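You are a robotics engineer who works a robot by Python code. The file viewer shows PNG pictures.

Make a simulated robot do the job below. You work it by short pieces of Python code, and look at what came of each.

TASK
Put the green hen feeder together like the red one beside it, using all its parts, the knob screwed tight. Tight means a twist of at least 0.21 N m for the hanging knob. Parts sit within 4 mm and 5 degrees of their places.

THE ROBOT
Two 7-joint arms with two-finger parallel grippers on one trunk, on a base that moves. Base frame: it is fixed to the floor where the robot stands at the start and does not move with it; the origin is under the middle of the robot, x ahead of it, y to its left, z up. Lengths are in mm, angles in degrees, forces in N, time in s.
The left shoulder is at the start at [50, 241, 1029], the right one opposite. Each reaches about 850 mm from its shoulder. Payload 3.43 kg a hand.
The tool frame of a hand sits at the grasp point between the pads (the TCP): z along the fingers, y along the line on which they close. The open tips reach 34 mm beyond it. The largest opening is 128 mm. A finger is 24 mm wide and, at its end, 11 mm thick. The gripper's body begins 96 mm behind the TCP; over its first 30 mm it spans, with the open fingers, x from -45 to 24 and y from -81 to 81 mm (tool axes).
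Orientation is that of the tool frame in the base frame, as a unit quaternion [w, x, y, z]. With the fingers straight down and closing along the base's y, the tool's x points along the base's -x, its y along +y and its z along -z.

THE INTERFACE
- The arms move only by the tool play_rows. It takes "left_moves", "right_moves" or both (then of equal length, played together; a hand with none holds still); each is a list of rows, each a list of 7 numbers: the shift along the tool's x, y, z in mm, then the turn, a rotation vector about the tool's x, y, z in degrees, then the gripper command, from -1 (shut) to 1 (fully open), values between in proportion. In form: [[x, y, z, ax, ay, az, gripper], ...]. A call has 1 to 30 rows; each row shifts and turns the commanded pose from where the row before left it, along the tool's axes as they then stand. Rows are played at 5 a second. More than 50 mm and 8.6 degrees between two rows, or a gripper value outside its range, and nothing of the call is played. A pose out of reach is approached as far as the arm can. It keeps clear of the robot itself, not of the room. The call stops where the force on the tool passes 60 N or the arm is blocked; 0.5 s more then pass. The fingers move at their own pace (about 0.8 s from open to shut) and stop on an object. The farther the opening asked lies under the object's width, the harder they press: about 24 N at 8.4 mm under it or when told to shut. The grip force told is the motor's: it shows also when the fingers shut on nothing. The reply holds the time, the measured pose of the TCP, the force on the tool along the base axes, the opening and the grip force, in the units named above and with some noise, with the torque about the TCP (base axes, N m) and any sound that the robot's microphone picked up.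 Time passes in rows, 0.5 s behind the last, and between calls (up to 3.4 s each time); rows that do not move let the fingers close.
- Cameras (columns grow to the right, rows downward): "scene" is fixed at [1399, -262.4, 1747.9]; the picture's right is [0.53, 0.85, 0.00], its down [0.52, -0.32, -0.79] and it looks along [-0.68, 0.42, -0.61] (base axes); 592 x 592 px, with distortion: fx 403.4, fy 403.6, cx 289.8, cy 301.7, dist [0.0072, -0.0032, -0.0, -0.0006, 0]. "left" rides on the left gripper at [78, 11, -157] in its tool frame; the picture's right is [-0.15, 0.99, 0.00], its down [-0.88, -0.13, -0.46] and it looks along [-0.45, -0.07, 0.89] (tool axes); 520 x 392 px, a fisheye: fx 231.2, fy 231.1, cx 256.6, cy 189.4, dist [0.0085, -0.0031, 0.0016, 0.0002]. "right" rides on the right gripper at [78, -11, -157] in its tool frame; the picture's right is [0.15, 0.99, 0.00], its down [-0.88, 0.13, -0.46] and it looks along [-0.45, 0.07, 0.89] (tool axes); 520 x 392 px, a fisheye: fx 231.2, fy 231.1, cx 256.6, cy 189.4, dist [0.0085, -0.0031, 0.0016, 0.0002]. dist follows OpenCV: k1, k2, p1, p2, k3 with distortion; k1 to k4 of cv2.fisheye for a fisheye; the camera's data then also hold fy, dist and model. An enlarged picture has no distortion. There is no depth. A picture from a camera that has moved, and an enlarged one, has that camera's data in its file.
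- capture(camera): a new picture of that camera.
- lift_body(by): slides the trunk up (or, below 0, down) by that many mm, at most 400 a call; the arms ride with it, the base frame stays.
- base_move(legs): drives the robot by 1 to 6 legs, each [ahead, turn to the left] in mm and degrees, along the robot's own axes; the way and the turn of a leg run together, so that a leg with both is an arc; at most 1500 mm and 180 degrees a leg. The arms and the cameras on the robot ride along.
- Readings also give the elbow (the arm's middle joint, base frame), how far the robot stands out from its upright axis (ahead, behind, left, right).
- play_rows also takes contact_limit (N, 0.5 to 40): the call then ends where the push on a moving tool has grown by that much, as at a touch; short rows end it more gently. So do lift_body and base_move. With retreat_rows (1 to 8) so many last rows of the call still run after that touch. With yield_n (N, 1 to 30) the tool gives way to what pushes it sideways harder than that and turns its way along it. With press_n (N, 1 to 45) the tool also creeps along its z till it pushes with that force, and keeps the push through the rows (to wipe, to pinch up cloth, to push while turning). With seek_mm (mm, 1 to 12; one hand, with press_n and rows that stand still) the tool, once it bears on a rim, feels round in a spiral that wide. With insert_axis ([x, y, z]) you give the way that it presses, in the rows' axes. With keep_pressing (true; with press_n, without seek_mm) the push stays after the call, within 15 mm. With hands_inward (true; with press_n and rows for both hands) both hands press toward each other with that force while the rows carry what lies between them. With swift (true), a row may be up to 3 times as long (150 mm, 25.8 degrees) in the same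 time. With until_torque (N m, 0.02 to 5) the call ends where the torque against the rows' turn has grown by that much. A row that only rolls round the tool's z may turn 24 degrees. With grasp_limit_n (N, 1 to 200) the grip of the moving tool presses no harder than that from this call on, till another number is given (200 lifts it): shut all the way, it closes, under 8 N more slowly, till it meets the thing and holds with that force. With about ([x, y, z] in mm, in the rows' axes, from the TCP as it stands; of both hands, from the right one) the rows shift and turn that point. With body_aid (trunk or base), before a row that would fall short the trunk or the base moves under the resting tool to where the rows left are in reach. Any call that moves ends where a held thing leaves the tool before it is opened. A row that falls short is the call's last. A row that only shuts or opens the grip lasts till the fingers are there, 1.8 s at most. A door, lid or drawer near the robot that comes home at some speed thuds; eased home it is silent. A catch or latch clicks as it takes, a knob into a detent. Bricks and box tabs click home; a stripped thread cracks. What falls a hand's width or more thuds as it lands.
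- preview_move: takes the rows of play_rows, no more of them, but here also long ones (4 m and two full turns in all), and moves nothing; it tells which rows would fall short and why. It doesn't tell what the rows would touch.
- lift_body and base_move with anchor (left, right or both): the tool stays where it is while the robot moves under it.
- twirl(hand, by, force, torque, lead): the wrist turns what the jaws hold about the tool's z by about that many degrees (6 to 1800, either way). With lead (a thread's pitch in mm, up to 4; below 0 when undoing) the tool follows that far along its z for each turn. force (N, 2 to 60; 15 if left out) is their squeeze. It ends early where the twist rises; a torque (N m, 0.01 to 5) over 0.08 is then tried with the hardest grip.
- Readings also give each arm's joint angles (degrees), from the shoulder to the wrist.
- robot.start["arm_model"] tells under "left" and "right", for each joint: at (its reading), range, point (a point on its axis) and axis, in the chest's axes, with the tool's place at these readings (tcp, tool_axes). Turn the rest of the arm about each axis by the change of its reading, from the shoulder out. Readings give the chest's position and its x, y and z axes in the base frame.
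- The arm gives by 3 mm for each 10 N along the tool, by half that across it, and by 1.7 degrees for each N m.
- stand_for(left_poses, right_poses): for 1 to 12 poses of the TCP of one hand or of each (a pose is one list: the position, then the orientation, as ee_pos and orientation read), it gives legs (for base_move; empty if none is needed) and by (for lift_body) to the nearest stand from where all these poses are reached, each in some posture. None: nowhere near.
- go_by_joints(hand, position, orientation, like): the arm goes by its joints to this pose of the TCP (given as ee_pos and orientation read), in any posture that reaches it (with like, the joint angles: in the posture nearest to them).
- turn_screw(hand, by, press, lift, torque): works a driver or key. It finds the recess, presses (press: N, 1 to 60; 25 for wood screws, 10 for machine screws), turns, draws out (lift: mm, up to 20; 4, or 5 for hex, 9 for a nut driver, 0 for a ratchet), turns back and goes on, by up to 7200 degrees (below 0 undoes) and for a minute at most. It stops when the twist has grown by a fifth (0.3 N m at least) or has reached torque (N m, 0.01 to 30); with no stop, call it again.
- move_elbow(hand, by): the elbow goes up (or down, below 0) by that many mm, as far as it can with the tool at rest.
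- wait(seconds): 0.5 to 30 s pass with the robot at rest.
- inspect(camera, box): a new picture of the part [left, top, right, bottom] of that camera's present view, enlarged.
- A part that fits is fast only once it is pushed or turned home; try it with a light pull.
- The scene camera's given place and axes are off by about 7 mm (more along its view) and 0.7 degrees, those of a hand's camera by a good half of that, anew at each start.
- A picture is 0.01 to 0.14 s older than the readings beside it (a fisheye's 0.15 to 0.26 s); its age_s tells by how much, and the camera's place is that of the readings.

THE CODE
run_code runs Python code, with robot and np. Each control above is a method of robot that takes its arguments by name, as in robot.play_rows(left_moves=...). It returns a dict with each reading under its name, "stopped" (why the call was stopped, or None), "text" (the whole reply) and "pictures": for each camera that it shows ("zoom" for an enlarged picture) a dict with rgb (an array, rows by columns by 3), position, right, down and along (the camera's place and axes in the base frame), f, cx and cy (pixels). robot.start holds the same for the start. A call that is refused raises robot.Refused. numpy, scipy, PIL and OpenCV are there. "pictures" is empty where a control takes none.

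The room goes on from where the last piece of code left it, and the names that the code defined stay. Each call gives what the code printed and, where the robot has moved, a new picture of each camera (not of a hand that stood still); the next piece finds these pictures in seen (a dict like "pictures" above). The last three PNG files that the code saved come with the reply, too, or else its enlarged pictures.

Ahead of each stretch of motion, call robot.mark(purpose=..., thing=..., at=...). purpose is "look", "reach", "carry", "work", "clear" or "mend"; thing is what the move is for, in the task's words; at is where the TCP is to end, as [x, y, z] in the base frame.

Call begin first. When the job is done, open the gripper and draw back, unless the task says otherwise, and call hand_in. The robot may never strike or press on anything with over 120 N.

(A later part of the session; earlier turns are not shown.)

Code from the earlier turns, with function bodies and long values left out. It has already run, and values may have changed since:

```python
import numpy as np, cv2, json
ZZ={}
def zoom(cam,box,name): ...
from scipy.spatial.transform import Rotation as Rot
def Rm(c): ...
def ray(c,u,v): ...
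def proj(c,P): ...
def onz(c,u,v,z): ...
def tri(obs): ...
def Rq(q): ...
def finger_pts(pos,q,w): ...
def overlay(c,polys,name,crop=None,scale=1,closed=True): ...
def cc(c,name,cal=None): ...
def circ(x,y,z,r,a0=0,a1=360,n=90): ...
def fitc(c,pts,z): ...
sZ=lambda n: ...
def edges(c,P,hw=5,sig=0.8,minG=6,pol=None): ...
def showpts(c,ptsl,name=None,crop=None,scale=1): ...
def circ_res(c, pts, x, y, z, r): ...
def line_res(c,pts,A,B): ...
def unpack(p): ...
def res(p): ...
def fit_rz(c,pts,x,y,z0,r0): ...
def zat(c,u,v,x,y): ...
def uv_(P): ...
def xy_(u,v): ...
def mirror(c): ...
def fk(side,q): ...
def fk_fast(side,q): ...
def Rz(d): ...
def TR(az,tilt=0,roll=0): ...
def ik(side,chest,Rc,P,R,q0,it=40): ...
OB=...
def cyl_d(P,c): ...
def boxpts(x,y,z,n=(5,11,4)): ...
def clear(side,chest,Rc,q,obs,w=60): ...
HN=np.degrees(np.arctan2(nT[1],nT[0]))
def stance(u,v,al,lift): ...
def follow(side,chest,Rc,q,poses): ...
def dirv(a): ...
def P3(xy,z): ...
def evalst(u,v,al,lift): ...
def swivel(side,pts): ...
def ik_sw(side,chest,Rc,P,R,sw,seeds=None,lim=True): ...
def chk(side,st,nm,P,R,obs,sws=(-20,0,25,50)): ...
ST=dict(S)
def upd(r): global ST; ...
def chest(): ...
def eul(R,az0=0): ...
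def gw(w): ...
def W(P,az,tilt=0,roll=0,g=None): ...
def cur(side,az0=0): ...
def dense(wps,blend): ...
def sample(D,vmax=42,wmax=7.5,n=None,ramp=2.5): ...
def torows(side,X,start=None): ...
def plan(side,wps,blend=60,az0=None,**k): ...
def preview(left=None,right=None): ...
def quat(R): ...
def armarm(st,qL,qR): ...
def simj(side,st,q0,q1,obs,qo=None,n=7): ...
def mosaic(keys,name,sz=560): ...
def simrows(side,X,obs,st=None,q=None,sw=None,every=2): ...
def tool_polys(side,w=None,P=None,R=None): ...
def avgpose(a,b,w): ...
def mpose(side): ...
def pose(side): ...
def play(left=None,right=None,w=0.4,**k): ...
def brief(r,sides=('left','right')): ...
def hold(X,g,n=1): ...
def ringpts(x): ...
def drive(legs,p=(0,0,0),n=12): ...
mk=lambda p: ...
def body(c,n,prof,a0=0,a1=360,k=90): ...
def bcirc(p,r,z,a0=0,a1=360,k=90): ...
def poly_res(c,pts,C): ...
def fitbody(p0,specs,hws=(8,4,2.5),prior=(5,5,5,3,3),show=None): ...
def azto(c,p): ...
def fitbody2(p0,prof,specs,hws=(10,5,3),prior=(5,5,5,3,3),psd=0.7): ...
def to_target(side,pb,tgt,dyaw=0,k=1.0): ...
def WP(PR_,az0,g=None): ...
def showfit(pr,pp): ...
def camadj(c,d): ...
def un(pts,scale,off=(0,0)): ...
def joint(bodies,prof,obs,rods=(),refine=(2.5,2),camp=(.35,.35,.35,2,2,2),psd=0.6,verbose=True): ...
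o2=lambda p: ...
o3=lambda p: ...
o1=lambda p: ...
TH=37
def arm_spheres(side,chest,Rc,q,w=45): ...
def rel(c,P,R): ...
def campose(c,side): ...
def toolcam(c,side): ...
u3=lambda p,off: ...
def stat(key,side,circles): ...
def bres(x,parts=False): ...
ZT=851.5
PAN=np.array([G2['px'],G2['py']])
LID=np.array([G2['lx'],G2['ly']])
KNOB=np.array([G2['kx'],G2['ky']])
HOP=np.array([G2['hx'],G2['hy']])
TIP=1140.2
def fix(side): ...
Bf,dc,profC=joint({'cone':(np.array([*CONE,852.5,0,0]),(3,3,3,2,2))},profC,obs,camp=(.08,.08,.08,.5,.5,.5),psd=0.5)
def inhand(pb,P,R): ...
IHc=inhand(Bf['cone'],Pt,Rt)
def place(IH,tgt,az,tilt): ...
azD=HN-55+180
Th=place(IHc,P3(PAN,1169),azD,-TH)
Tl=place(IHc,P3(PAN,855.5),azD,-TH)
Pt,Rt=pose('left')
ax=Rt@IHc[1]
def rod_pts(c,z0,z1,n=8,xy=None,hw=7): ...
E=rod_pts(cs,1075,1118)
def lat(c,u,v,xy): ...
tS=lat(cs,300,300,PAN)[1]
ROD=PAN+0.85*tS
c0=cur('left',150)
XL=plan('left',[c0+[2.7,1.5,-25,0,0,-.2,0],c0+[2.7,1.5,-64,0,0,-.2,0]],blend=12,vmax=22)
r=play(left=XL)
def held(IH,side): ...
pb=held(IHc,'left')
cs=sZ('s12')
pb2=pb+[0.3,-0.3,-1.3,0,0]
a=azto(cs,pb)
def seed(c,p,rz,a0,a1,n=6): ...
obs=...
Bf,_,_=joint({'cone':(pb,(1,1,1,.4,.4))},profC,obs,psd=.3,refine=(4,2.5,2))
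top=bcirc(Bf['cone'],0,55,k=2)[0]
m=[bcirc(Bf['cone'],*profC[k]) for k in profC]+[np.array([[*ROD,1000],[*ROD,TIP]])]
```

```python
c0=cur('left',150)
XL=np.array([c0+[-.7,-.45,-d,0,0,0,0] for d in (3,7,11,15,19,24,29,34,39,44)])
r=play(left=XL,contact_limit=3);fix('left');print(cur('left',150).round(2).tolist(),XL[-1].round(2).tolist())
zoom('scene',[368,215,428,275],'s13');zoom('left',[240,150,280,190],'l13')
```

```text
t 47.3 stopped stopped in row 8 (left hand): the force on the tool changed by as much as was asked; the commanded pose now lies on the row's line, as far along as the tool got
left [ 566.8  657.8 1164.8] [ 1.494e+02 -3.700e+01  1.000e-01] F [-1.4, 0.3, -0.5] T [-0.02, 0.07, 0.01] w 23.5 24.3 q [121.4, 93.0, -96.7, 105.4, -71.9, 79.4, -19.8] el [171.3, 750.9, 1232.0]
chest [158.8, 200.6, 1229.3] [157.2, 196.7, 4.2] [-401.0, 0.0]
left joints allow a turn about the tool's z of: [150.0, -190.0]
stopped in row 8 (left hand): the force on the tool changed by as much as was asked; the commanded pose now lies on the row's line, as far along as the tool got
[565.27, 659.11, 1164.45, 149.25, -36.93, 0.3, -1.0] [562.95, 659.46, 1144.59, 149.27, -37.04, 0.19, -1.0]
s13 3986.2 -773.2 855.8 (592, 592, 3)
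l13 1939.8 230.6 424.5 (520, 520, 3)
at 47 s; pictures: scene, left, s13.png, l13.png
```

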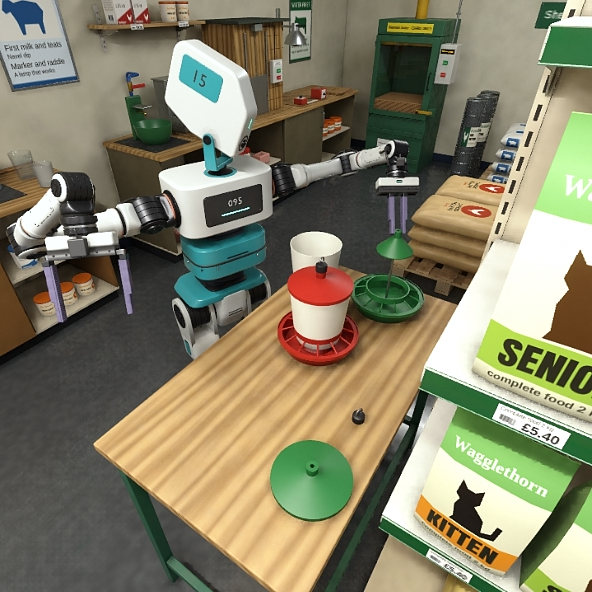

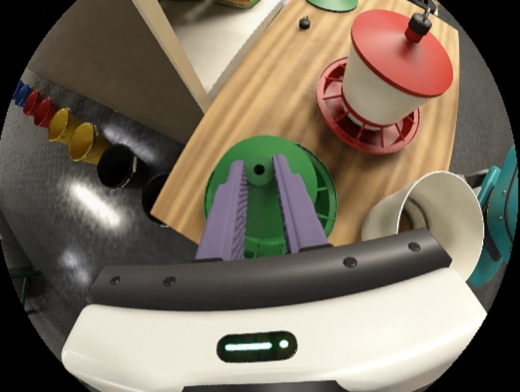

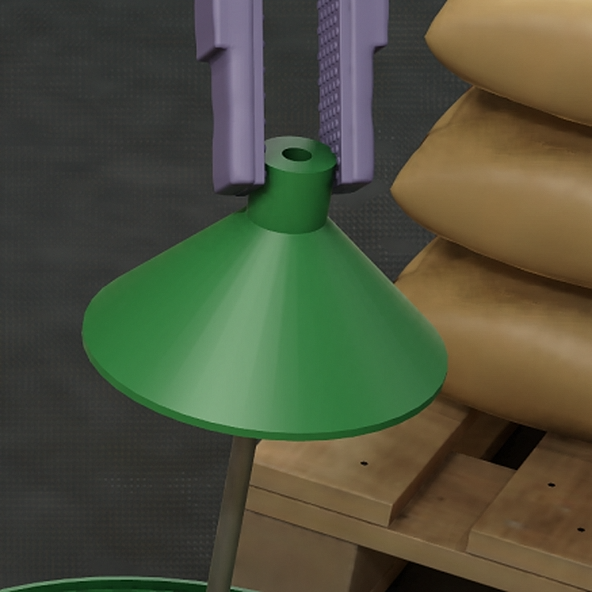

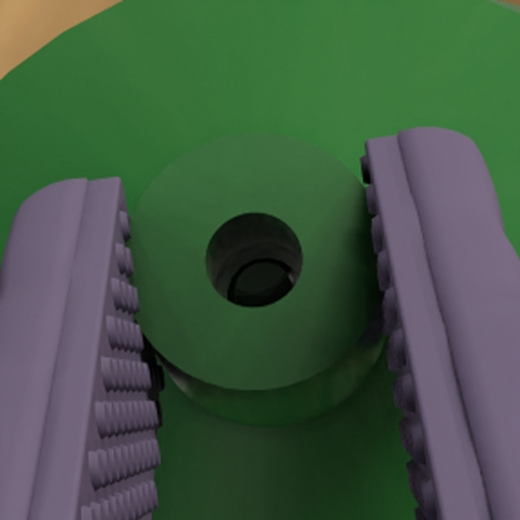

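```python
def rod_lat(c,z0,z1,xy=None):
    xy=ROD if xy is None else xy;E=rod_pts(c,z0,z1,xy=xy,hw=8);out=[]
    for e in E: out.append(np.median([lat(c,*p,xy)[0] for p in e]) if len(e) else np.nan)
    return np.round(out,2),round(float(np.mean(out)),2)
print('rod before',rod_lat(sZ('s11'),1075,1118),rod_lat(sZ('s12'),1035,1065),'now',rod_lat(sZ('s13'),1000,1040))
pb=held(IHc,'left');cs=sZ('s13');pb2=pb+[0.3,-0.3,-1.3,0,0];a=azto(cs,pb)
obs=[(cs,0,'cone','hole',seed(cs,pb2,profC['hole'],0,300),1),(cs,0,'cone','bb',seed(cs,pb2,profC['bb'],a-70,a+70),1),(cs,0,'cone','top',seed(cs,pb2,profC['top'],a-50,a+50),1)]
Bf,_,_=joint({'cone':(pb,(1,1,1,.4,.4))},profC,obs,psd=.3,refine=(4,2.5,2))
top=bcirc(Bf['cone'],0,55,k=2)[0];print('scene lat',(top[:2]-ROD)@tS,'by tool',bcirc(pb,0,55,k=2)[0][:2]-ROD,pb)
zoom('scene',[345,260,435,350],'s13b')
overlay(sZ('s13b'),[circ(*ROD,902.9,128.4),np.array([[*ROD,855],[*ROD,TIP]])],'o1.png',scale=1.7)
print(np.abs(ZZ['s13b']['rgb'][300:420].astype(int)-ZZ['s8']['rgb'][300:420]).mean())
for k in ['s8','s13b']:
    c=sZ(k);print(k,np.median(poly_res(c,edges(c,circ(*ROD,893,128.6,-110,10,30),hw=4),circ(*ROD,893,128.6,-130,30,200))),np.median(poly_res(c,edges(c,circ(*ROD,902.9,128.4,60,110,20),hw=4),circ(*ROD,902.9,128.4,30,130,200))))
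```

```text
rod before (array([ 4.08, -2.37]), 0.86) (array([ 4.08, -3.83]), 0.12) now (array([ 3.58, -4.5 ]), -0.46)
cone [580.3, 649.42, 1079.82, 0.57, 0.28] +- [0.74, 0.85, 0.61, 0.32, 0.3]
cam [-0.0, -0.0, -0.0, -0.0, 0.0, -0.0] {'top': [12.9, 70.4], 'hole': [4.7, 70.4], 'base': [59.5, 1.9], 'bb': [60.2, -1.0]}
[(51, 0.0, 0.0), (22, 0.0, 0.2), (14, -0.0, 0.2)]
scene lat -0.8748308264159306 by tool [ 2.29774476 -0.30444332] [5.80363720e+02 6.50239989e+02 1.08042142e+03 3.27652791e-01
 1.07874426e-01]
s13b 2653.8 -363.4 274.3 (592, 592, 3)
4.444566441441442
s8 1.7498342456595195 1.2496007618171925
s13b 2.9975815861087565 0.9996479199021917
at 47 s; pictures: s13b.png, o1.png
```

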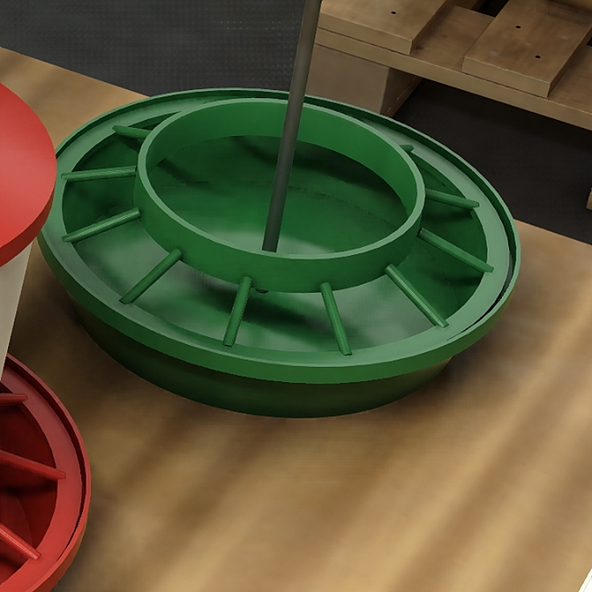

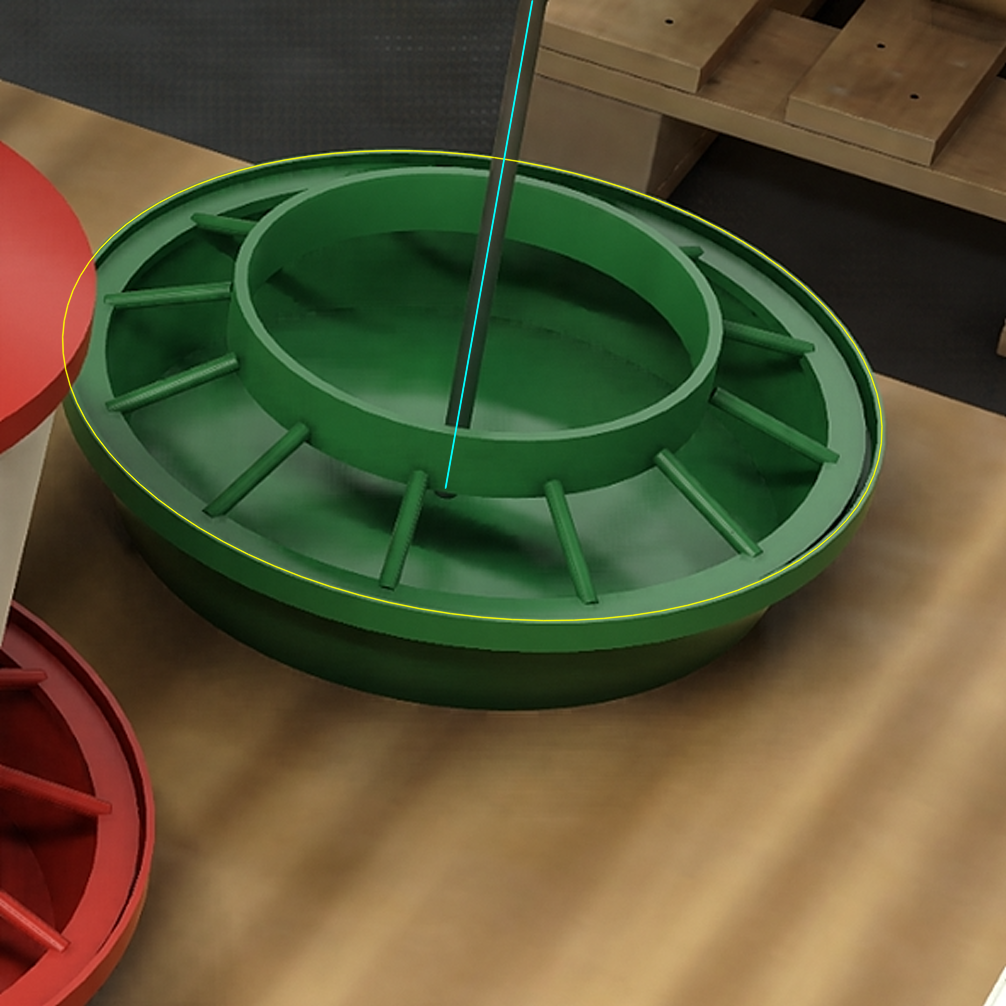

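```python
c0=cur('left',150);dz=pb[2]-855
XL=np.array([c0+[-1.2*min(1,d/30),0.5*min(1,d/30),-d,0,0,0,0] for d in list(np.linspace(8,dz-6,20))+[dz-3,dz,dz+2.5,dz+5]])
r=play(left=XL,contact_limit=6);fix('left');print(cur('left',150).round(2).tolist(),XL[-1].round(2).tolist(),held(IHc,'left').round(1))
zoom('scene',[345,245,435,335],'s14');zoom('left',[165,90,365,270],'l14')
```

```text
t 57.5 stopped stopped in row 24 (left hand): the force on the tool changed by as much as was asked; the commanded pose now lies on the row's line, as far along as the tool got
left [562.4 657.4 940.8] [149.4 -37.2   0. ] F [-0.5, -0.4, -1.1] T [-0.04, -0.05, -0.01] w 23.5 24.1 q [98.2, 95.9, -115.5, 107.6, -75.7, 40.4, -33.9] el [152.8, 753.4, 1215.5]
chest [158.6, 200.1, 1224.7] [157.2, 196.7, 4.2] [-397.0, 4.0]
left joints allow a turn about the tool's z of: [130.0, -200.0]
stopped in row 24 (left hand): the force on the tool changed by as much as was asked; the commanded pose now lies on the row's line, as far along as the tool got
[563.93, 657.3, 940.89, 149.34, -37.2, 0.1, -1.0] [564.07, 659.61, 934.03, 149.25, -36.93, 0.3, -1.0] [ 5.792e+02  6.480e+02  8.569e+02  1.000e-01 -0.000e+00]
s14 2653.8 -363.4 373.0 (592, 592, 3)
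l14 525.5 234.9 287.1 (520, 520, 3)
at 58 s; pictures: scene, left, s14.png, l14.png
```

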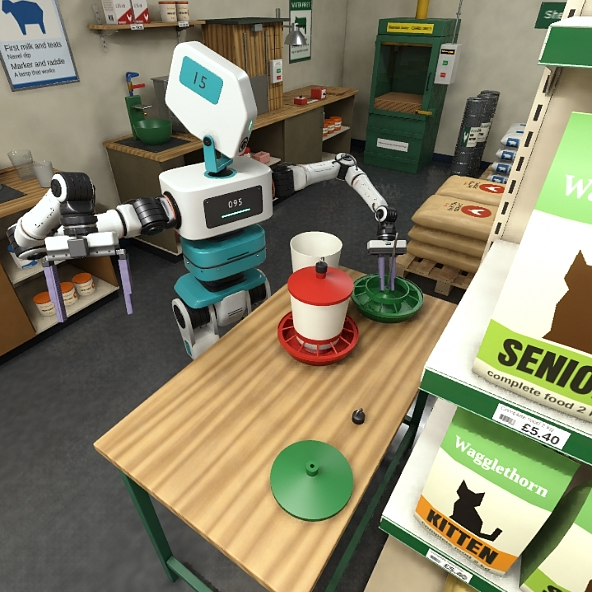

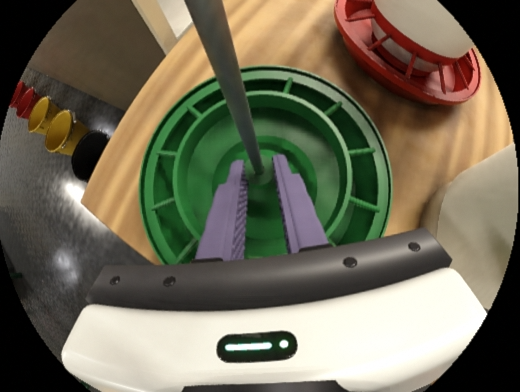

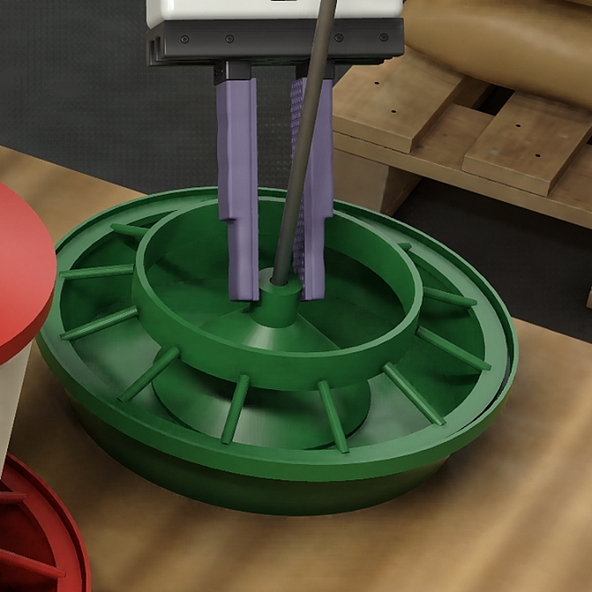

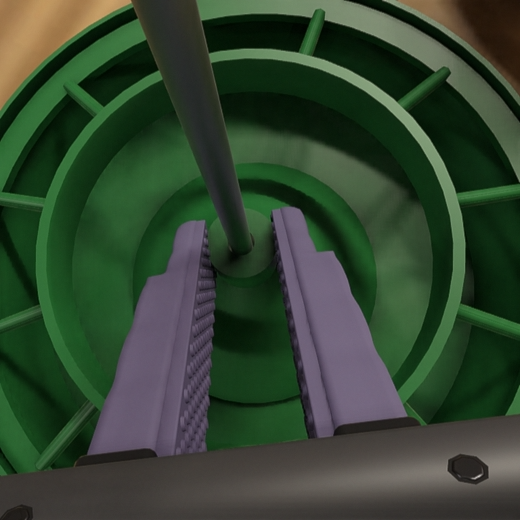

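```python
# hopper profile from inside view and from the red one
c=cc(ZZ['l5_hop'],'left')
print('rim',fit_rz(c,[(47,40),(60,150),(330,322),(440,205),(478,50)],*HOP,1050,92),'neck bottom in',fit_rz(c,[(131,15),(160,95),(232,149),(305,95),(332,15)],*HOP,852,68))
print('neck top in',fit_rz(c,[(120,30),(150,120),(235,183),(305,138)],*HOP,900,68),'shoulder out',fit_rz(c,[(108,30),(140,125),(235,197),(305,168)],*HOP,905,78))
c=sZ('red_low');rr=fitc(c,[(43,300),(526,315),(290,466),(110,192),(470,213)],902.9);RX,RY=rr[0][:2];print(rr)
def silh(c,u,v,xy):
    d=ray(c,u,v);t=np.dot(xy-c['position'][:2],d[:2])/np.dot(d[:2],d[:2]);P=c['position']+t*d;return round(P[2],1),round(float(np.linalg.norm(P[:2]-xy)),1)
print([silh(c,u,v,np.array([RX,RY])) for u,v in [(120,100),(470,110),(129,180),(451,200),(139,260),(434,270)]])
print('red neck bot',fit_rz(c,[(285,415),(165,355),(400,365),(230,406),(340,406)],RX,RY,880,70),'hopper/collar',fit_rz(c,[(285,356),(145,292),(422,305),(200,341),(370,341)],RX,RY,930,78))
c0=cur('left',150);st=chest()
for phi,azs in ((-45,90),(-45,270),(-55,90),(-35,90)):
    az=phi+azs;roll=4.6 if azs==90 else -4.6
    Rh=TR(az,0,roll)
    if (-Rh[:,2])@dirv(phi)<0: roll=-roll;Rh=TR(az,0,roll)
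    Ph=P3(HOP,1022)+88.6*dirv(phi);sft=np.array([*(ROD-HOP),0])
    wp=[W(c0[:3]+[-30,18,60],c0[3],c0[4],g=0),W([500,640,1150],(c0[3]+az)/2,-15),W(Ph+[0,0,100],az,0,roll),W(Ph,az,0,roll),W(Ph+[60,40,150],az,0,roll),W(Ph+sft*.4+[0,0,305],az,0,roll),W(Ph+sft+[0,0,305],az,0,roll),W(Ph+sft+[0,0,28],az,0,roll)]
    print('phi',phi,'az',az,'roll',roll);r=preview(left=np.array([np.r_[w[:6],0] for w in wp]))
    q=np.array(ST['left_joint angles']);p=c0
    for w in wp:
        w=np.r_[w[:6],0]
        for x in np.linspace(p,w,9)[1:]: q,e=ik('left',*st,x[:3],TR(*x[3:6]),q)
        p=w;print('  ',w[:3].round(),round(e),q.round().astype(int),round(swivel('left',fk_fast('left',q)[2])))
```

```text
rim (array([1062.3,   88.9]), array([ 0.2, -0.6, -1.8,  2.7, -0.5])) neck bottom in (array([864.5,  62.8]), array([ 0.5, -2.6,  0.8, -1. ,  2. ]))
neck top in (array([901.4,  68.3]), array([ 0.3, -0.5,  3.1, -3.4])) shoulder out (array([913.7,  73.7]), array([ 1. , -1.9, -0.4,  1.2]))
(array([615.3, 325.5, 129. ]), array([ 0.1, -0. , -0.1, -0.1,  0. ]))
[(np.float64(1032.4), 88.0), (np.float64(1038.1), 87.7), (np.float64(980.8), 83.3), (np.float64(979.8), 83.1), (np.float64(926.5), 77.7), (np.float64(931.8), 78.2)]
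red neck bot (array([879.3,  67.8]), array([ 0.3, -0.8,  0.8,  0.8, -1.2])) hopper/collar (array([930.3,  79.6]), array([-1.2,  1.4, -1.4,  3.9, -2.7]))
phi -45 az 45 roll -4.6
every row is in reach
   [ 534.  675. 1001.] 0 [ 103  104 -107  111  -74   55  -34] 0
   [ 500.  640. 1150.] 0 [115  82 -90  99 -67 108 -63] -15
   [ 427.  421. 1122.] 0 [115  53 -86 132 -61 101 -58] 4
   [ 427.  421. 1022.] 0 [103  54 -96 138 -79  91 -56] 5
   [ 487.  461. 1172.] 0 [119  53 -88 115 -62 109 -73] 1
   [ 512.  487. 1327.] 0 [ 154   38 -119   85  -45  114  -98] 22
   [ 641.  588. 1327.] 0 [ 140   22 -140   39  -46  114 -136] 40
   [ 641.  588. 1050.] 0 [ 101   51  -96   82  -85   98 -109] 2
phi -45 az 225 roll 4.6
every row is in reach
   [ 534.  675. 1001.] 0 [ 103  104 -107  111  -74   55  -34] 0
   [ 500.  640. 1150.] 0 [112  87 -81 118 -83 104  35] -16
   [ 427.  421. 1122.] 0 [111  52 -82 132 -61 103 123] 1
   [ 427.  421. 1022.] 0 [ 99  54 -92 138 -80  94 125] 3
   [ 487.  461. 1172.] 0 [116  53 -85 115 -62 110 108] -1
   [ 512.  487. 1327.] 0 [ 154   38 -119   85  -45  114   82] 22
   [ 641.  588. 1327.] 0 [ 140   22 -140   39  -46  114   44] 40
   [ 641.  588. 1050.] 0 [100  51 -94  82 -86  99  71] 1
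phi -55 az 35 roll -4.6
every row is in reach
   [ 534.  675. 1001.] 0 [ 103  104 -107  111  -74   55  -34] 0
   [ 500.  640. 1150.] 0 [115  81 -90  98 -67 109 -68] -14
   [ 415.  411. 1122.] 0 [115  51 -85 134 -59 100 -64] 5
   [ 415.  411. 1022.] 0 [103  52 -95 141 -79  91 -61] 5
   [ 475.  451. 1172.] 0 [119  52 -86 118 -60 109 -79] 1
   [ 501.  478. 1327.] 0 [ 154   39 -117   88  -44  114 -104] 21
   [ 629.  578. 1327.] 0 [ 142   26 -133   47  -51  114 -139] 32
   [ 629.  578. 1050.] 0 [  84   51  -70   87  -97  109 -116] -14
phi -35 az 55 roll -4.6
left hand would fall short: row 7 (row 7: joint 3, 6 at its end (1 is at the shoulder); short by 7.0 mm and 0.0 degrees; another posture of the arm reaches the last pose; with body_aid the robot looks for a place from which the rows are in reach)
   [ 534.  675. 1001.] 0 [ 103  104 -107  111  -74   55  -34] 0
   [ 500.  640. 1150.] 0 [115  83 -89 101 -68 107 -58] -15
   [ 437.  433. 1122.] 0 [114  55 -87 130 -62 102 -52] 2
   [ 437.  433. 1022.] 0 [102  57 -96 136 -79  92 -50] 4
   [ 497.  473. 1172.] 0 [119  54 -89 113 -63 109 -66] 0
   [ 522.  499. 1327.] 0 [ 154   38 -121   82  -45  114  -91] 22
   [ 651.  599. 1327.] 4 [ 138   19 -147   31  -41  115 -132] 47
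   [ 651.  599. 1050.] 0 [ 129   38 -147   77  -54   76 -111] 41
at 58 s; pictures: scene
```

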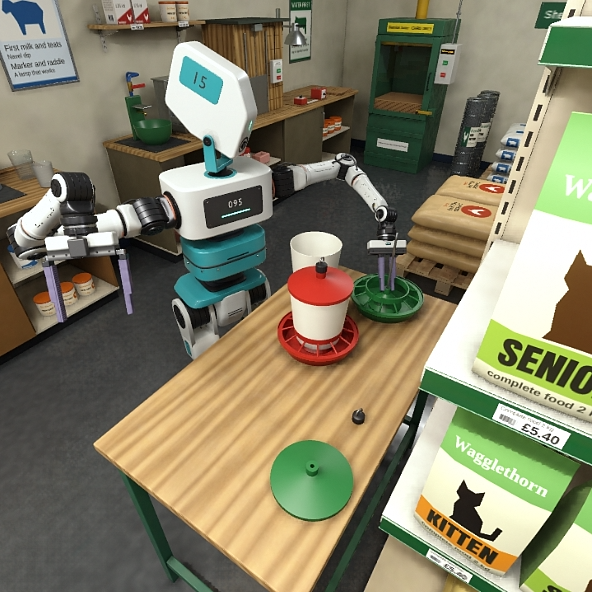

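```python
OB['hopper']=[(*HOP,92,847,1051)];OB['rod']=[(*ROD,4,847,1141)]
phi=-50;azH=220;rollH=5.2;Rh=TR(azH,0,rollH);assert (-Rh[:,2])@dirv(phi)>0
Ph=P3(HOP,1022)+88.0*dirv(phi)
c0=cur('left',150);g0=gw(42);op=np.array([np.r_[c0[:6],g0]])
zt=TR(*c0[3:6])[:,2]
D=dense([op[-1],W(c0[:3]-zt*60+[0,0,25],*c0[3:6]),W([485,640,1135],172,-22),W(Ph+[0,15,135],azH,0,rollH),W(Ph+[0,0,78],azH,0,rollH)],[50,100,60])
XL=sample(D,vmax=42,wmax=7.5);print(len(XL));r=preview(left=XL)
def scan(side,X,obs,q=None,st=None):
    q=np.array(ST[side+'_joint angles'] if q is None else q,float);st=st or chest();rows={}
    for x in X:
        q,e=ik(side,*st,x[:3],TR(*x[3:6]),q)
        for k,v in clear(side,*st,q,obs).items(): rows.setdefault(k,[]).append(v)
        rows.setdefault('e',[]).append((round(e),''))
    for k,v in rows.items(): print(k,[a for a,b in v],min(v)[1])
    print(q.round().tolist(),round(swivel(side,fk_fast(side,q)[2])));return rows,q
rows,q=scan('left',XL,['red','hopper','rod'])
```

```text
16
every row is in reach
red [156, 167, 188, 207, 199, 189, 176, 161, 145, 129, 113, 101, 89, 77, 72, 71] fing
hopper [81, 81, 79, 85, 89, 79, 67, 60, 57, 57, 59, 62, 62, 44, 26, 18] fing
rod [25, 25, 27, 32, 40, 50, 63, 78, 98, 122, 150, 180, 212, 197, 183, 179] fing
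shelf [257, 263, 276, 293, 311, 331, 352, 373, 380, 388, 396, 404, 413, 410, 403, 401] fing
e [0, 0, 0, 0, 0, 0, 0, 0, 0, 0, 0, 0, 0, 0, 0, 0] 
[105.0, 51.0, -80.0, 135.0, -65.0, 103.0, 122.0] -1
at 58 s; pictures: scene
```

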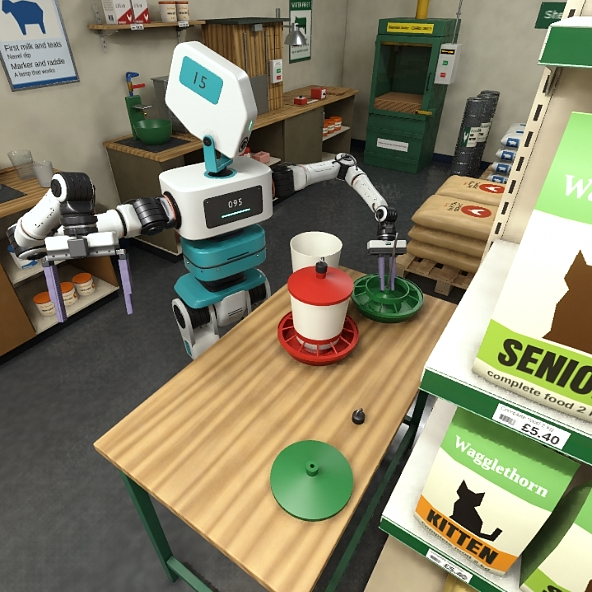

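```python
D=dense([op[-1],W(c0[:3]-zt*60+[0,0,25],*c0[3:6]),W([485,640,1135],172,-22),W(Ph-Rh[:,2]*135,azH,0,rollH),W(Ph,azH,0,rollH)],[50,100,55])
XL=sample(D,vmax=40,wmax=7.5,ramp=3.5);print(len(XL));r=preview(left=XL);assert 'every row' in r['text']
print(XL[-9:,:3].round()-Ph.round())
robot.mark(purpose='clear',thing='green cone',at=c0[:3].round().tolist())
r=play(left=op)
robot.mark(purpose='reach',thing='white hopper',at=Ph.round().tolist())
r=play(left=XL);fix('left');print(cur('left',220).round(2).tolist(),Ph)
zoom('scene',[275,170,375,270],'s15');zoom('left',[130,40,400,270],'l15');zoom('scene',[345,255,435,345],'s15b')
m=[circ(*HOP,1050.4,92)]+tool_polys('left')
mosaic([overlay(sZ('s15'),m,None),overlay(cc(ZZ['l15'],'left'),m,None)],'o1.png',592)
```

```text
19
every row is in reach
[[ 35. 106. 124.]
 [ 28.  73. 127.]
 [ 20.  41. 130.]
 [ 11.   9. 123.]
 [  5.  -6.  89.]
 [  3.  -4.  50.]
 [  1.  -2.  22.]
 [  0.   0.   6.]
 [  0.   0.   0.]]
t 58.3 stopped None
left [562.2 657.4 940.7] [149.4 -37.2   0. ] F [-0.2, 0.0, -0.3] T [-0.01, 0.05, 0.02] w 42.5 0.1 q [98.1, 95.9, -115.5, 107.7, -75.7, 40.4, -33.9] el [152.9, 753.8, 1215.0]
chest [158.7, 200.2, 1224.8] [157.2, 196.7, 4.2] [-397.0, 4.0]
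left joints allow a turn about the tool's z of: [130.0, -200.0]
t 62.6 stopped None
left [ 420.5  418.  1024. ] [-1.401e+02 -1.000e-01  5.300e+00] F [0.0, 0.0, 0.7] T [0.01, -0.02, 0.0] w 42.5 0.0 q [102.6, 53.0, -93.9, 139.1, -77.7, 92.9, 121.2] el [366.9, 691.7, 1265.0]
chest [158.3, 200.0, 1221.1] [157.2, 196.7, 4.2] [-397.0, 4.0]
left joints allow a turn about the tool's z of: [290.0, -50.0]
[421.11, 417.27, 1024.38, 219.89, -0.12, 5.28, -0.34] [ 420.76530965  415.98808901 1022.        ]
s15 2387.8 87.5 779.2 (592, 592, 3)
l15 328.8 238.4 337.4 (520, 520, 3)
s15b 2653.8 -363.4 307.0 (592, 592, 3)
at 63 s; pictures: scene, left, l15.png, s15b.png, o1.png
```

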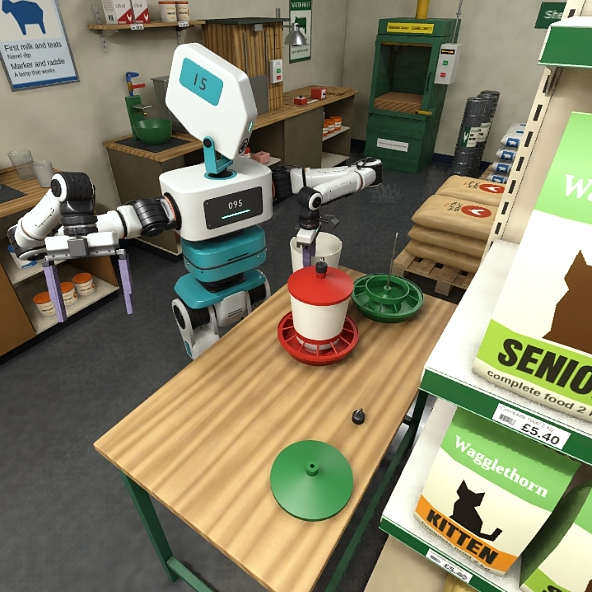

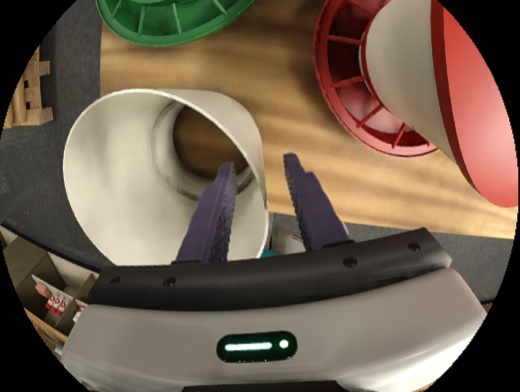

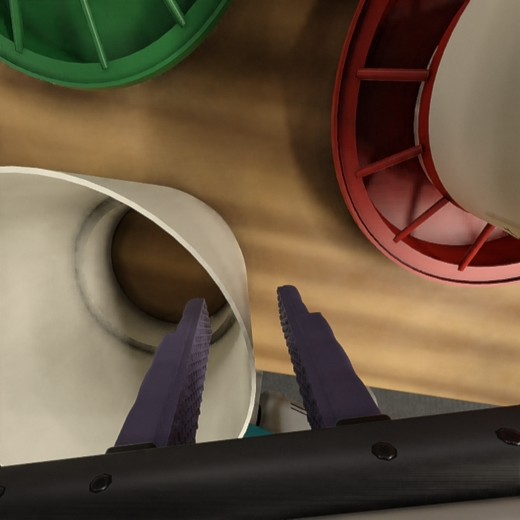

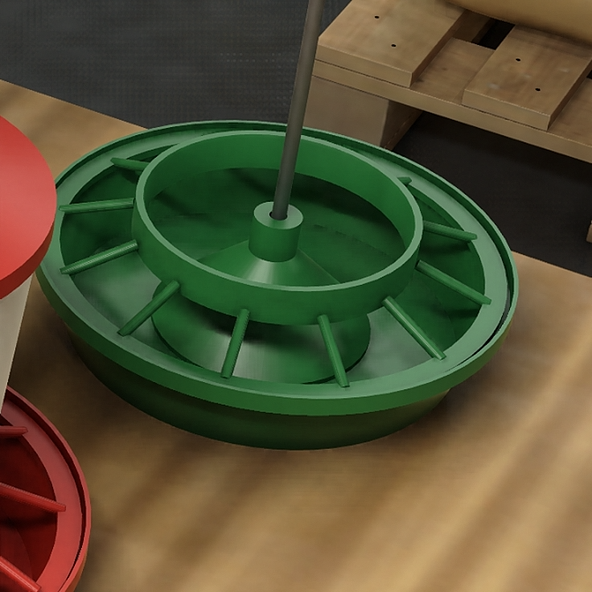

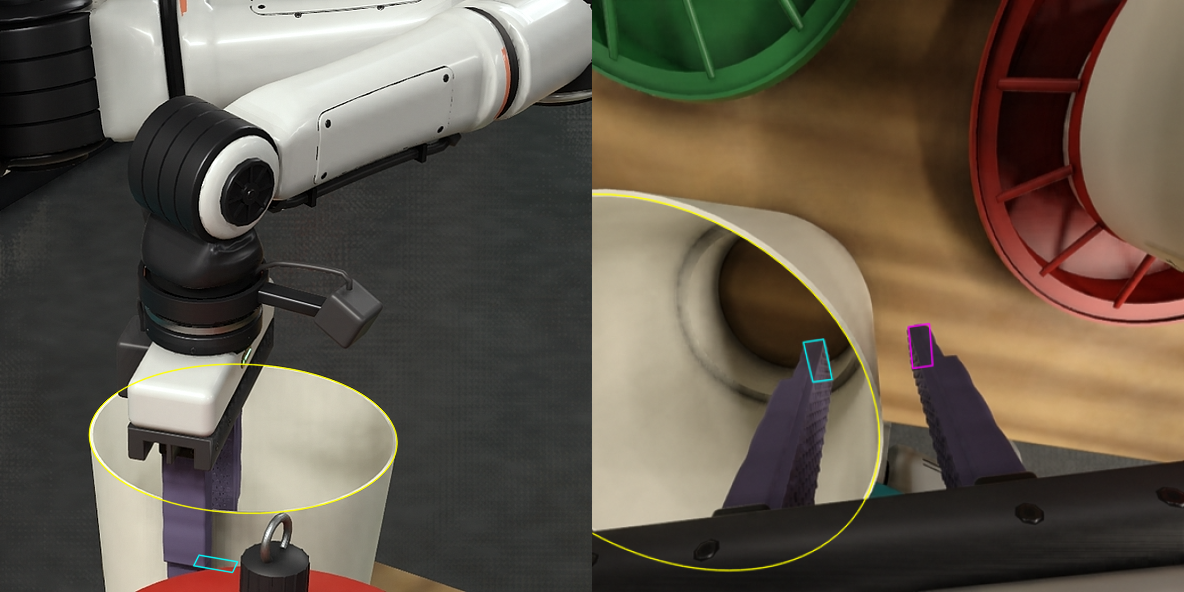

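```python
c0=cur('left',220)
r=play(left=np.array([np.r_[c0[:6],-1]]));fix('left')
assert ST['left_grip_width']<6 and ST['left_finger_force']>15
c0=cur('left',220);sft=np.array([*(ROD-HOP),0]);Pg=c0[:3].copy()
zH=1330
robot.mark(purpose='carry',thing='white hopper',at=(Pg+sft+[0,0,28]).round().tolist())
XL=plan('left',[W(Pg+[2,2,45],*c0[3:6]),W(Pg+[58,40,150],*c0[3:6]),W([*(Pg+sft*.42)[:2],zH],*c0[3:6])],blend=[30,70],vmax=36,ramp=3)
X2=sample(dense([XL[-1],W([*(Pg+sft)[:2],zH],*c0[3:6]),W([*(Pg+sft)[:2],1130],*c0[3:6])],20),vmax=45)
r=preview(left=np.vstack([XL,X2]));print(len(XL),len(X2))
hb=lambda x:circ(*(x[:3]-Pg+P3(HOP,ZT)),70)
print([round(min(cyl_d(hb(x),c).min() for c in OB['red']+OB['pan']+OB['rod'])) for x in XL])
r=play(left=XL);fix('left')
zoom('scene',[285,130,415,260],'s16');zoom('left',[50,50,330,270],'l16')
```

```text
t 63.5 stopped None
left [ 420.5  417.9 1023.9] [-1.401e+02 -1.000e-01  5.300e+00] F [0.1, -0.1, -0.2] T [0.01, 0.01, -0.04] w 4.4 24.0 q [102.6, 53.0, -93.9, 139.1, -77.8, 92.9, 121.2] el [369.1, 696.3, 1265.8]
chest [158.4, 199.9, 1221.1] [157.2, 196.7, 4.2] [-397.0, 4.0]
left joints allow a turn about the tool's z of: [290.0, -50.0]
every row is in reach
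13 11
[73, 72, 65, 58, 66, 88, 102, 111, 106, 97, 89, 86, 85]
t 66.5 stopped None
left [ 511.7  490.  1329.1] [-140.1   -0.     5.1] F [1.0, -0.9, -1.6] T [-0.1, -0.08, -0.01] w 4.4 23.9 q [152.2, 39.4, -116.4, 85.7, -46.6, 115.2, 78.2] el [300.4, 638.4, 1444.8]
chest [157.6, 200.1, 1229.4] [157.2, 196.7, 4.2] [-400.0, 1.0]
left joints allow a turn about the tool's z of: [250.0, -110.0]
s16 1838.0 21.6 781.4 (592, 592, 3)
l16 275.4 416.2 329.8 (520, 520, 3)
at 67 s; pictures: scene, left, s16.png, l16.png
```

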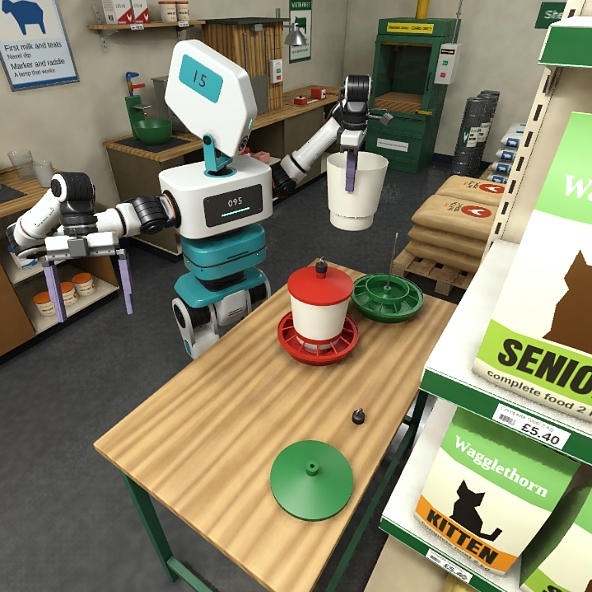

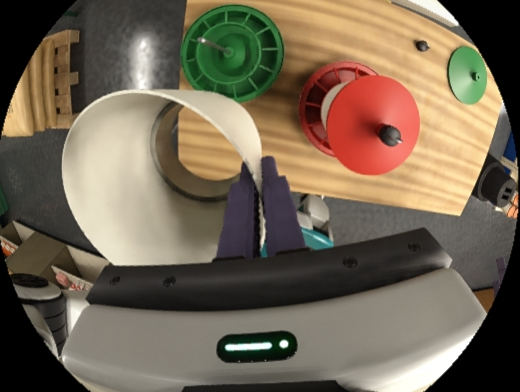

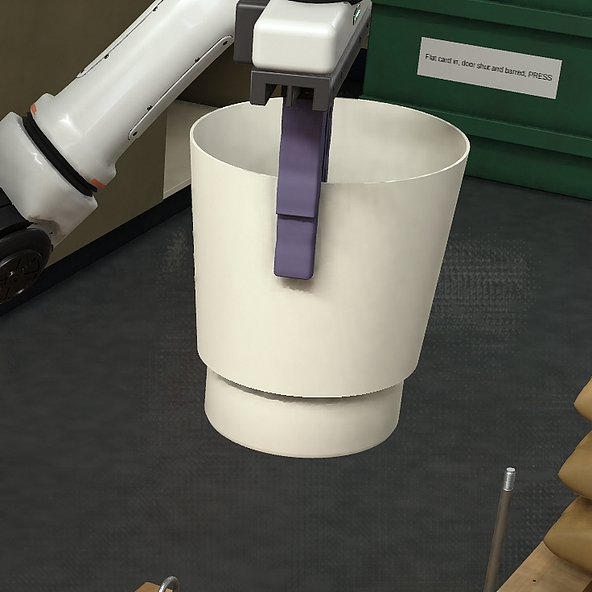

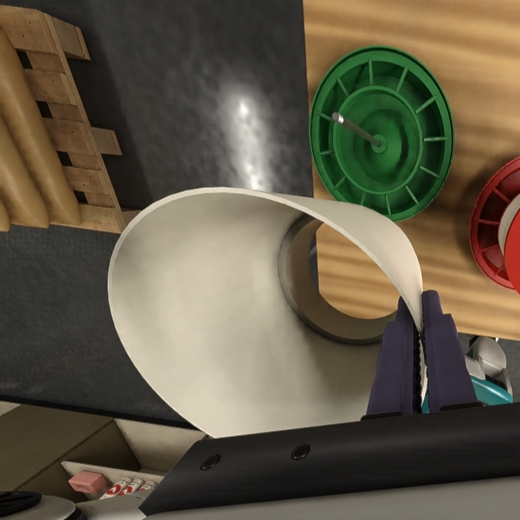

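```python
zoom('left',[172,0,292,110],'l16_pan');zoom('left',[405,30,440,62],'l16_knob');zoom('left',[440,40,495,110],'l16_lid')
cs=sZ('s16');cl=cc(ZZ['l16'],'left');Pt,Rt=pose('left')
profH={'rim':(92,199),'nb':(68,0),'sh':(77,49),'ni':(65.8,0)}
p0=np.array([*(Pt-Pg+P3(HOP,ZT)),0,0]);print(p0)
obs=[(cs,0,'hop','rim',[(191,135),(215,112),(250,102)],1),(cs,0,'hop','rim',[(370,101),(430,114),(469,146)],1),(cs,0,'hop','nb',[(207,420),(250,449),(315,457),(385,440)],1),(cs,0,'hop','sh',[(215,372),(260,392),(320,397),(390,386)],1),
(cl,1,'hop','rim',[(205,432),(140,370),(108,290),(140,213),(220,187)],1),(cl,1,'hop','ni',[(316,240),(318,280),(340,307),(385,317)],1)]
Bf,dc,profH=joint({'hop':(p0,(4,4,4,3,3))},profH,obs,camp=(.08,.08,.08,.5,.5,.5),psd=1.0)
IHh=inhand(Bf['hop'],Pt+dc[3:]*.85,Rt);print(IHh)
m=[bcirc(Bf['hop'],*profH[k]) for k in profH]
mosaic([overlay(cs,m,None),overlay(cl,m,None)],'o1.png',592)
print('rod lat',rod_lat(cs,1075,1118))
cp=cc(ZZ['l16_pan'],'left')
overlay(cp,[circ(*ROD,902.9,128.4),circ(*ROD,932.5,75.8),np.array([[*ROD,926],[*ROD,TIP]])],'o2.png',scale=1.8)
mosaic([overlay(cc(ZZ['l16_knob'],'left'),[circ(*KNOB,ZT,16.2),circ(*KNOB,ZT+20,16.2)],None),overlay(cc(ZZ['l16_lid'],'left'),[circ(*LID,ZT+11,95.5),circ(*LID,905.5,14)],None)],'o3.png',520)
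```

```text
l16_pan 671.8 362.4 761.1 (520, 520, 3)
l16_knob 1168.3 -992.6 1343.8 (520, 520, 3)
l16_lid 309.0 -142.9 662.6 (520, 520, 3)
[ 454.13230245  556.29240388 1156.7613677     0.            0.        ]
hop [455.88, 555.38, 1155.62, -0.52, -0.21] +- [1.21, 0.89, 0.88, 0.18, 0.21]
cam [0.02, -0.06, 0.0, 0.06, -0.05, -0.77] {'rim': [92.0, 199.3], 'nb': [67.8, -0.4], 'sh': [77.1, 49.0], 'ni': [64.8, -0.0]}
[(10, -0.2, 0.5), (12, 0.1, 0.3), (22, 0.0, 0.1), (16, 0.0, 0.2), (22, 0.0, 0.1), (15, -0.0, 0.6)]
(array([ -1.00829786, -70.14732738, 180.07935996]), array([ 0.00483608, -0.09661977, -0.99530962]))
rod lat (array([ 4.87, -1.17]), 1.85)
at 67 s; pictures: o1.png, o2.png, o3.png
```

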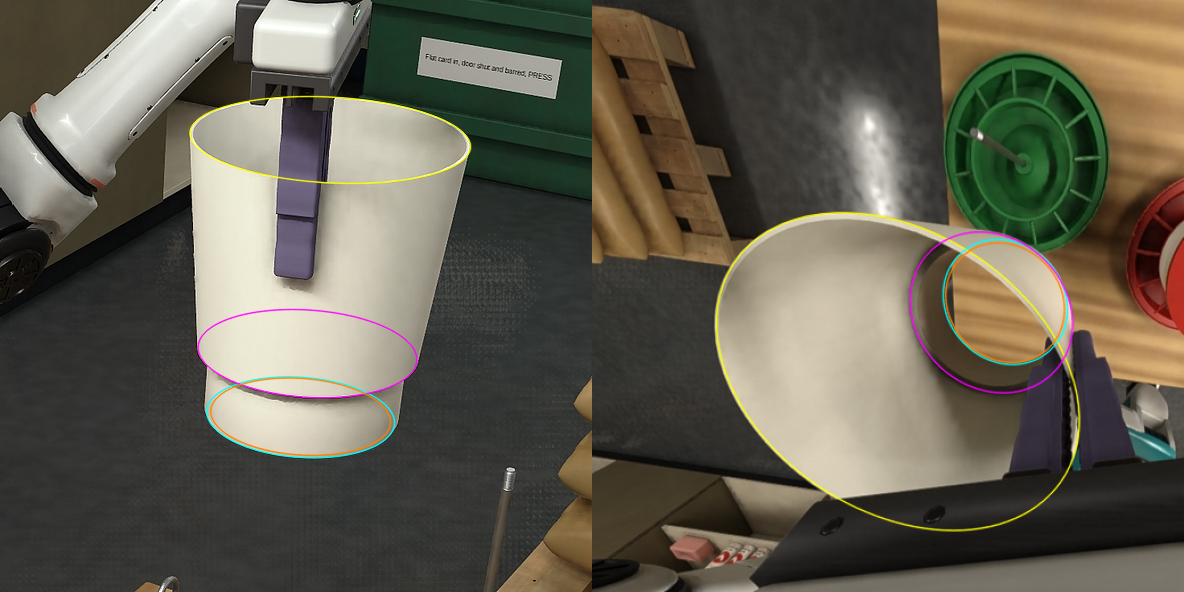

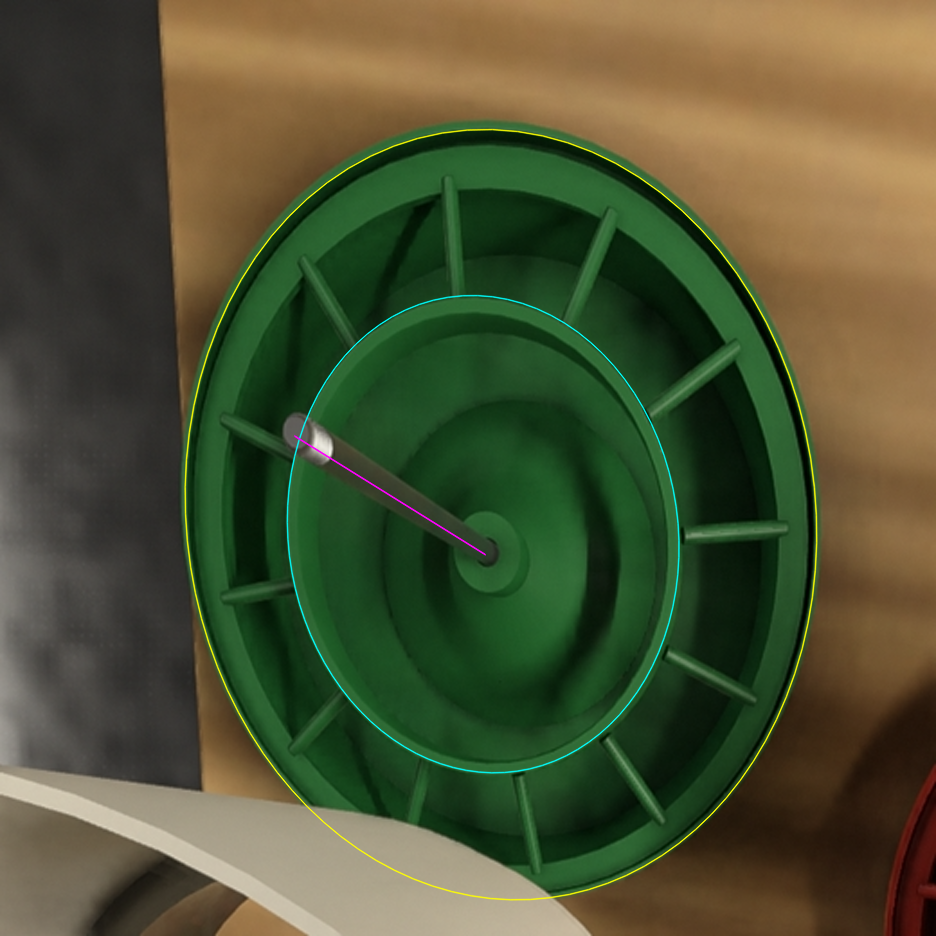

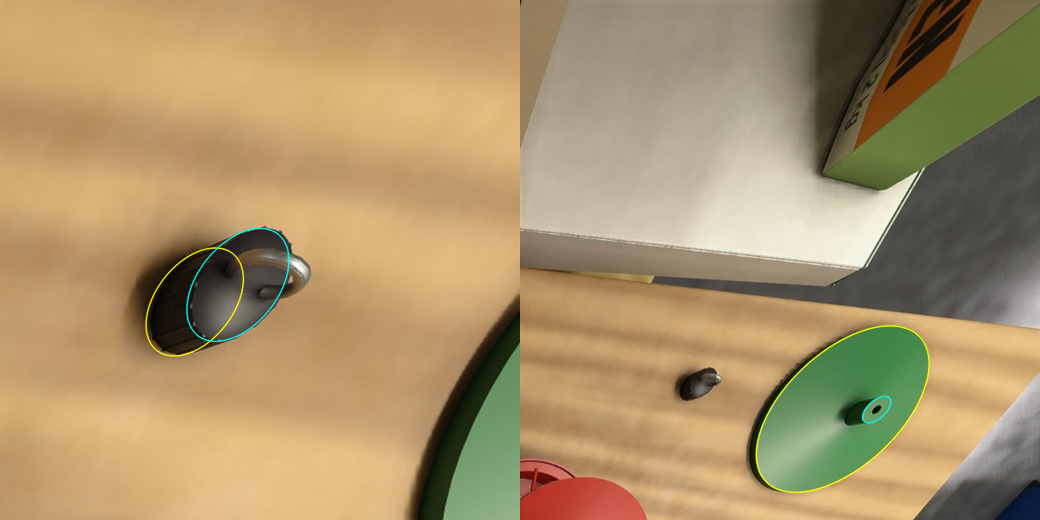

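```python
def place(IH,tgt,az,tilt,roll=0):
    R=TR(az,tilt,roll);ax=R@IH[1];v=np.cross(ax,[0,0,1.]);R=Rot.from_rotvec(v).as_matrix()@R
    return np.array(tgt)-R@IH[0],R
Ta=place(IHh,P3(ROD,1159),220,0,5.2);Tb=place(IHh,P3(ROD,946),220,0,5.2)
XL=plan('left',[WP(Ta,220),WP(Tb,220)],blend=32,vmax=30,ramp=3);print(len(XL))
r=preview(left=XL)
for x in XL:
    b=x[:3]+TR(*x[3:6])@IHh[0];print((np.hypot(*(b[:2]-ROD)).round(),b[2].round()),end=' ')
rows,q=scan('left',XL,['red','rod'])
assert 'every row' in r['text']
r=play(left=XL);fix('left');print(held(IHh,'left').round(2).tolist(),ROD)
zoom('scene',[340,235,440,335],'s17');zoom('left',[120,50,300,230],'l17')
pb=held(IHh,'left');m=[bcirc(pb,*profH[k]) for k in ('nb','sh')]+[circ(*ROD,932.5,75.8),circ(*ROD,932.5,71.8),circ(*ROD,902.9,128.4)]
overlay(sZ('s17'),m,'o1.png',scale=1.7);overlay(cc(ZZ['l17'],'left'),m+[bcirc(pb,*profH['ni'])],'o2.png',scale=1.7);
```

```text
15
every row is in reach
(np.float64(150.0), np.float64(1156.0)) (np.float64(135.0), np.float64(1157.0)) (np.float64(110.0), np.float64(1157.0)) (np.float64(81.0), np.float64(1158.0)) (np.float64(51.0), np.float64(1158.0)) (np.float64(21.0), np.float64(1158.0)) (np.float64(1.0), np.float64(1138.0)) (np.float64(0.0), np.float64(1109.0)) (np.float64(0.0), np.float64(1079.0)) (np.float64(0.0), np.float64(1050.0)) (np.float64(0.0), np.float64(1020.0)) (np.float64(0.0), np.float64(990.0)) (np.float64(0.0), np.float64(966.0)) (np.float64(0.0), np.float64(951.0)) (np.float64(0.0), np.float64(946.0)) red [178, 180, 185, 194, 207, 223, 221, 198, 176, 156, 140, 129, 125, 124, 124] fing
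rod [209, 201, 188, 175, 168, 163, 145, 116, 88, 62, 41, 34, 34, 34, 34] fing
shelf [312, 297, 273, 244, 216, 187, 167, 166, 166, 166, 166, 166, 166, 166, 166] cam
e [0, 0, 0, 0, 0, 0, 0, 0, 0, 0, 0, 0, 0, 0, 0] 
[95.0, 49.0, -75.0, 81.0, -92.0, 114.0, 67.0] -13
t 70.0 stopped None
left [ 634.4  583.5 1114.9] [-1.398e+02  1.000e-01  5.700e+00] F [-0.5, -0.3, -1.7] T [-0.07, -0.15, -0.02] w 4.4 23.8 q [127.2, 44.4, -126.7, 80.8, -66.0, 91.2, 62.9] el [366.8, 664.8, 1361.3]
chest [158.7, 200.9, 1229.6] [157.2, 196.7, 4.2] [-400.0, 1.0]
left joints allow a turn about the tool's z of: [230.0, -110.0]
[576.23, 649.18, 942.01, -0.1, 0.41] [578.16952631 650.22990972]
s17 2389.7 -297.5 394.8 (592, 592, 3)
l17 520.7 406.7 415.2 (520, 520, 3)
at 70 s; pictures: scene, left, l17.png, o1.png, o2.png
```

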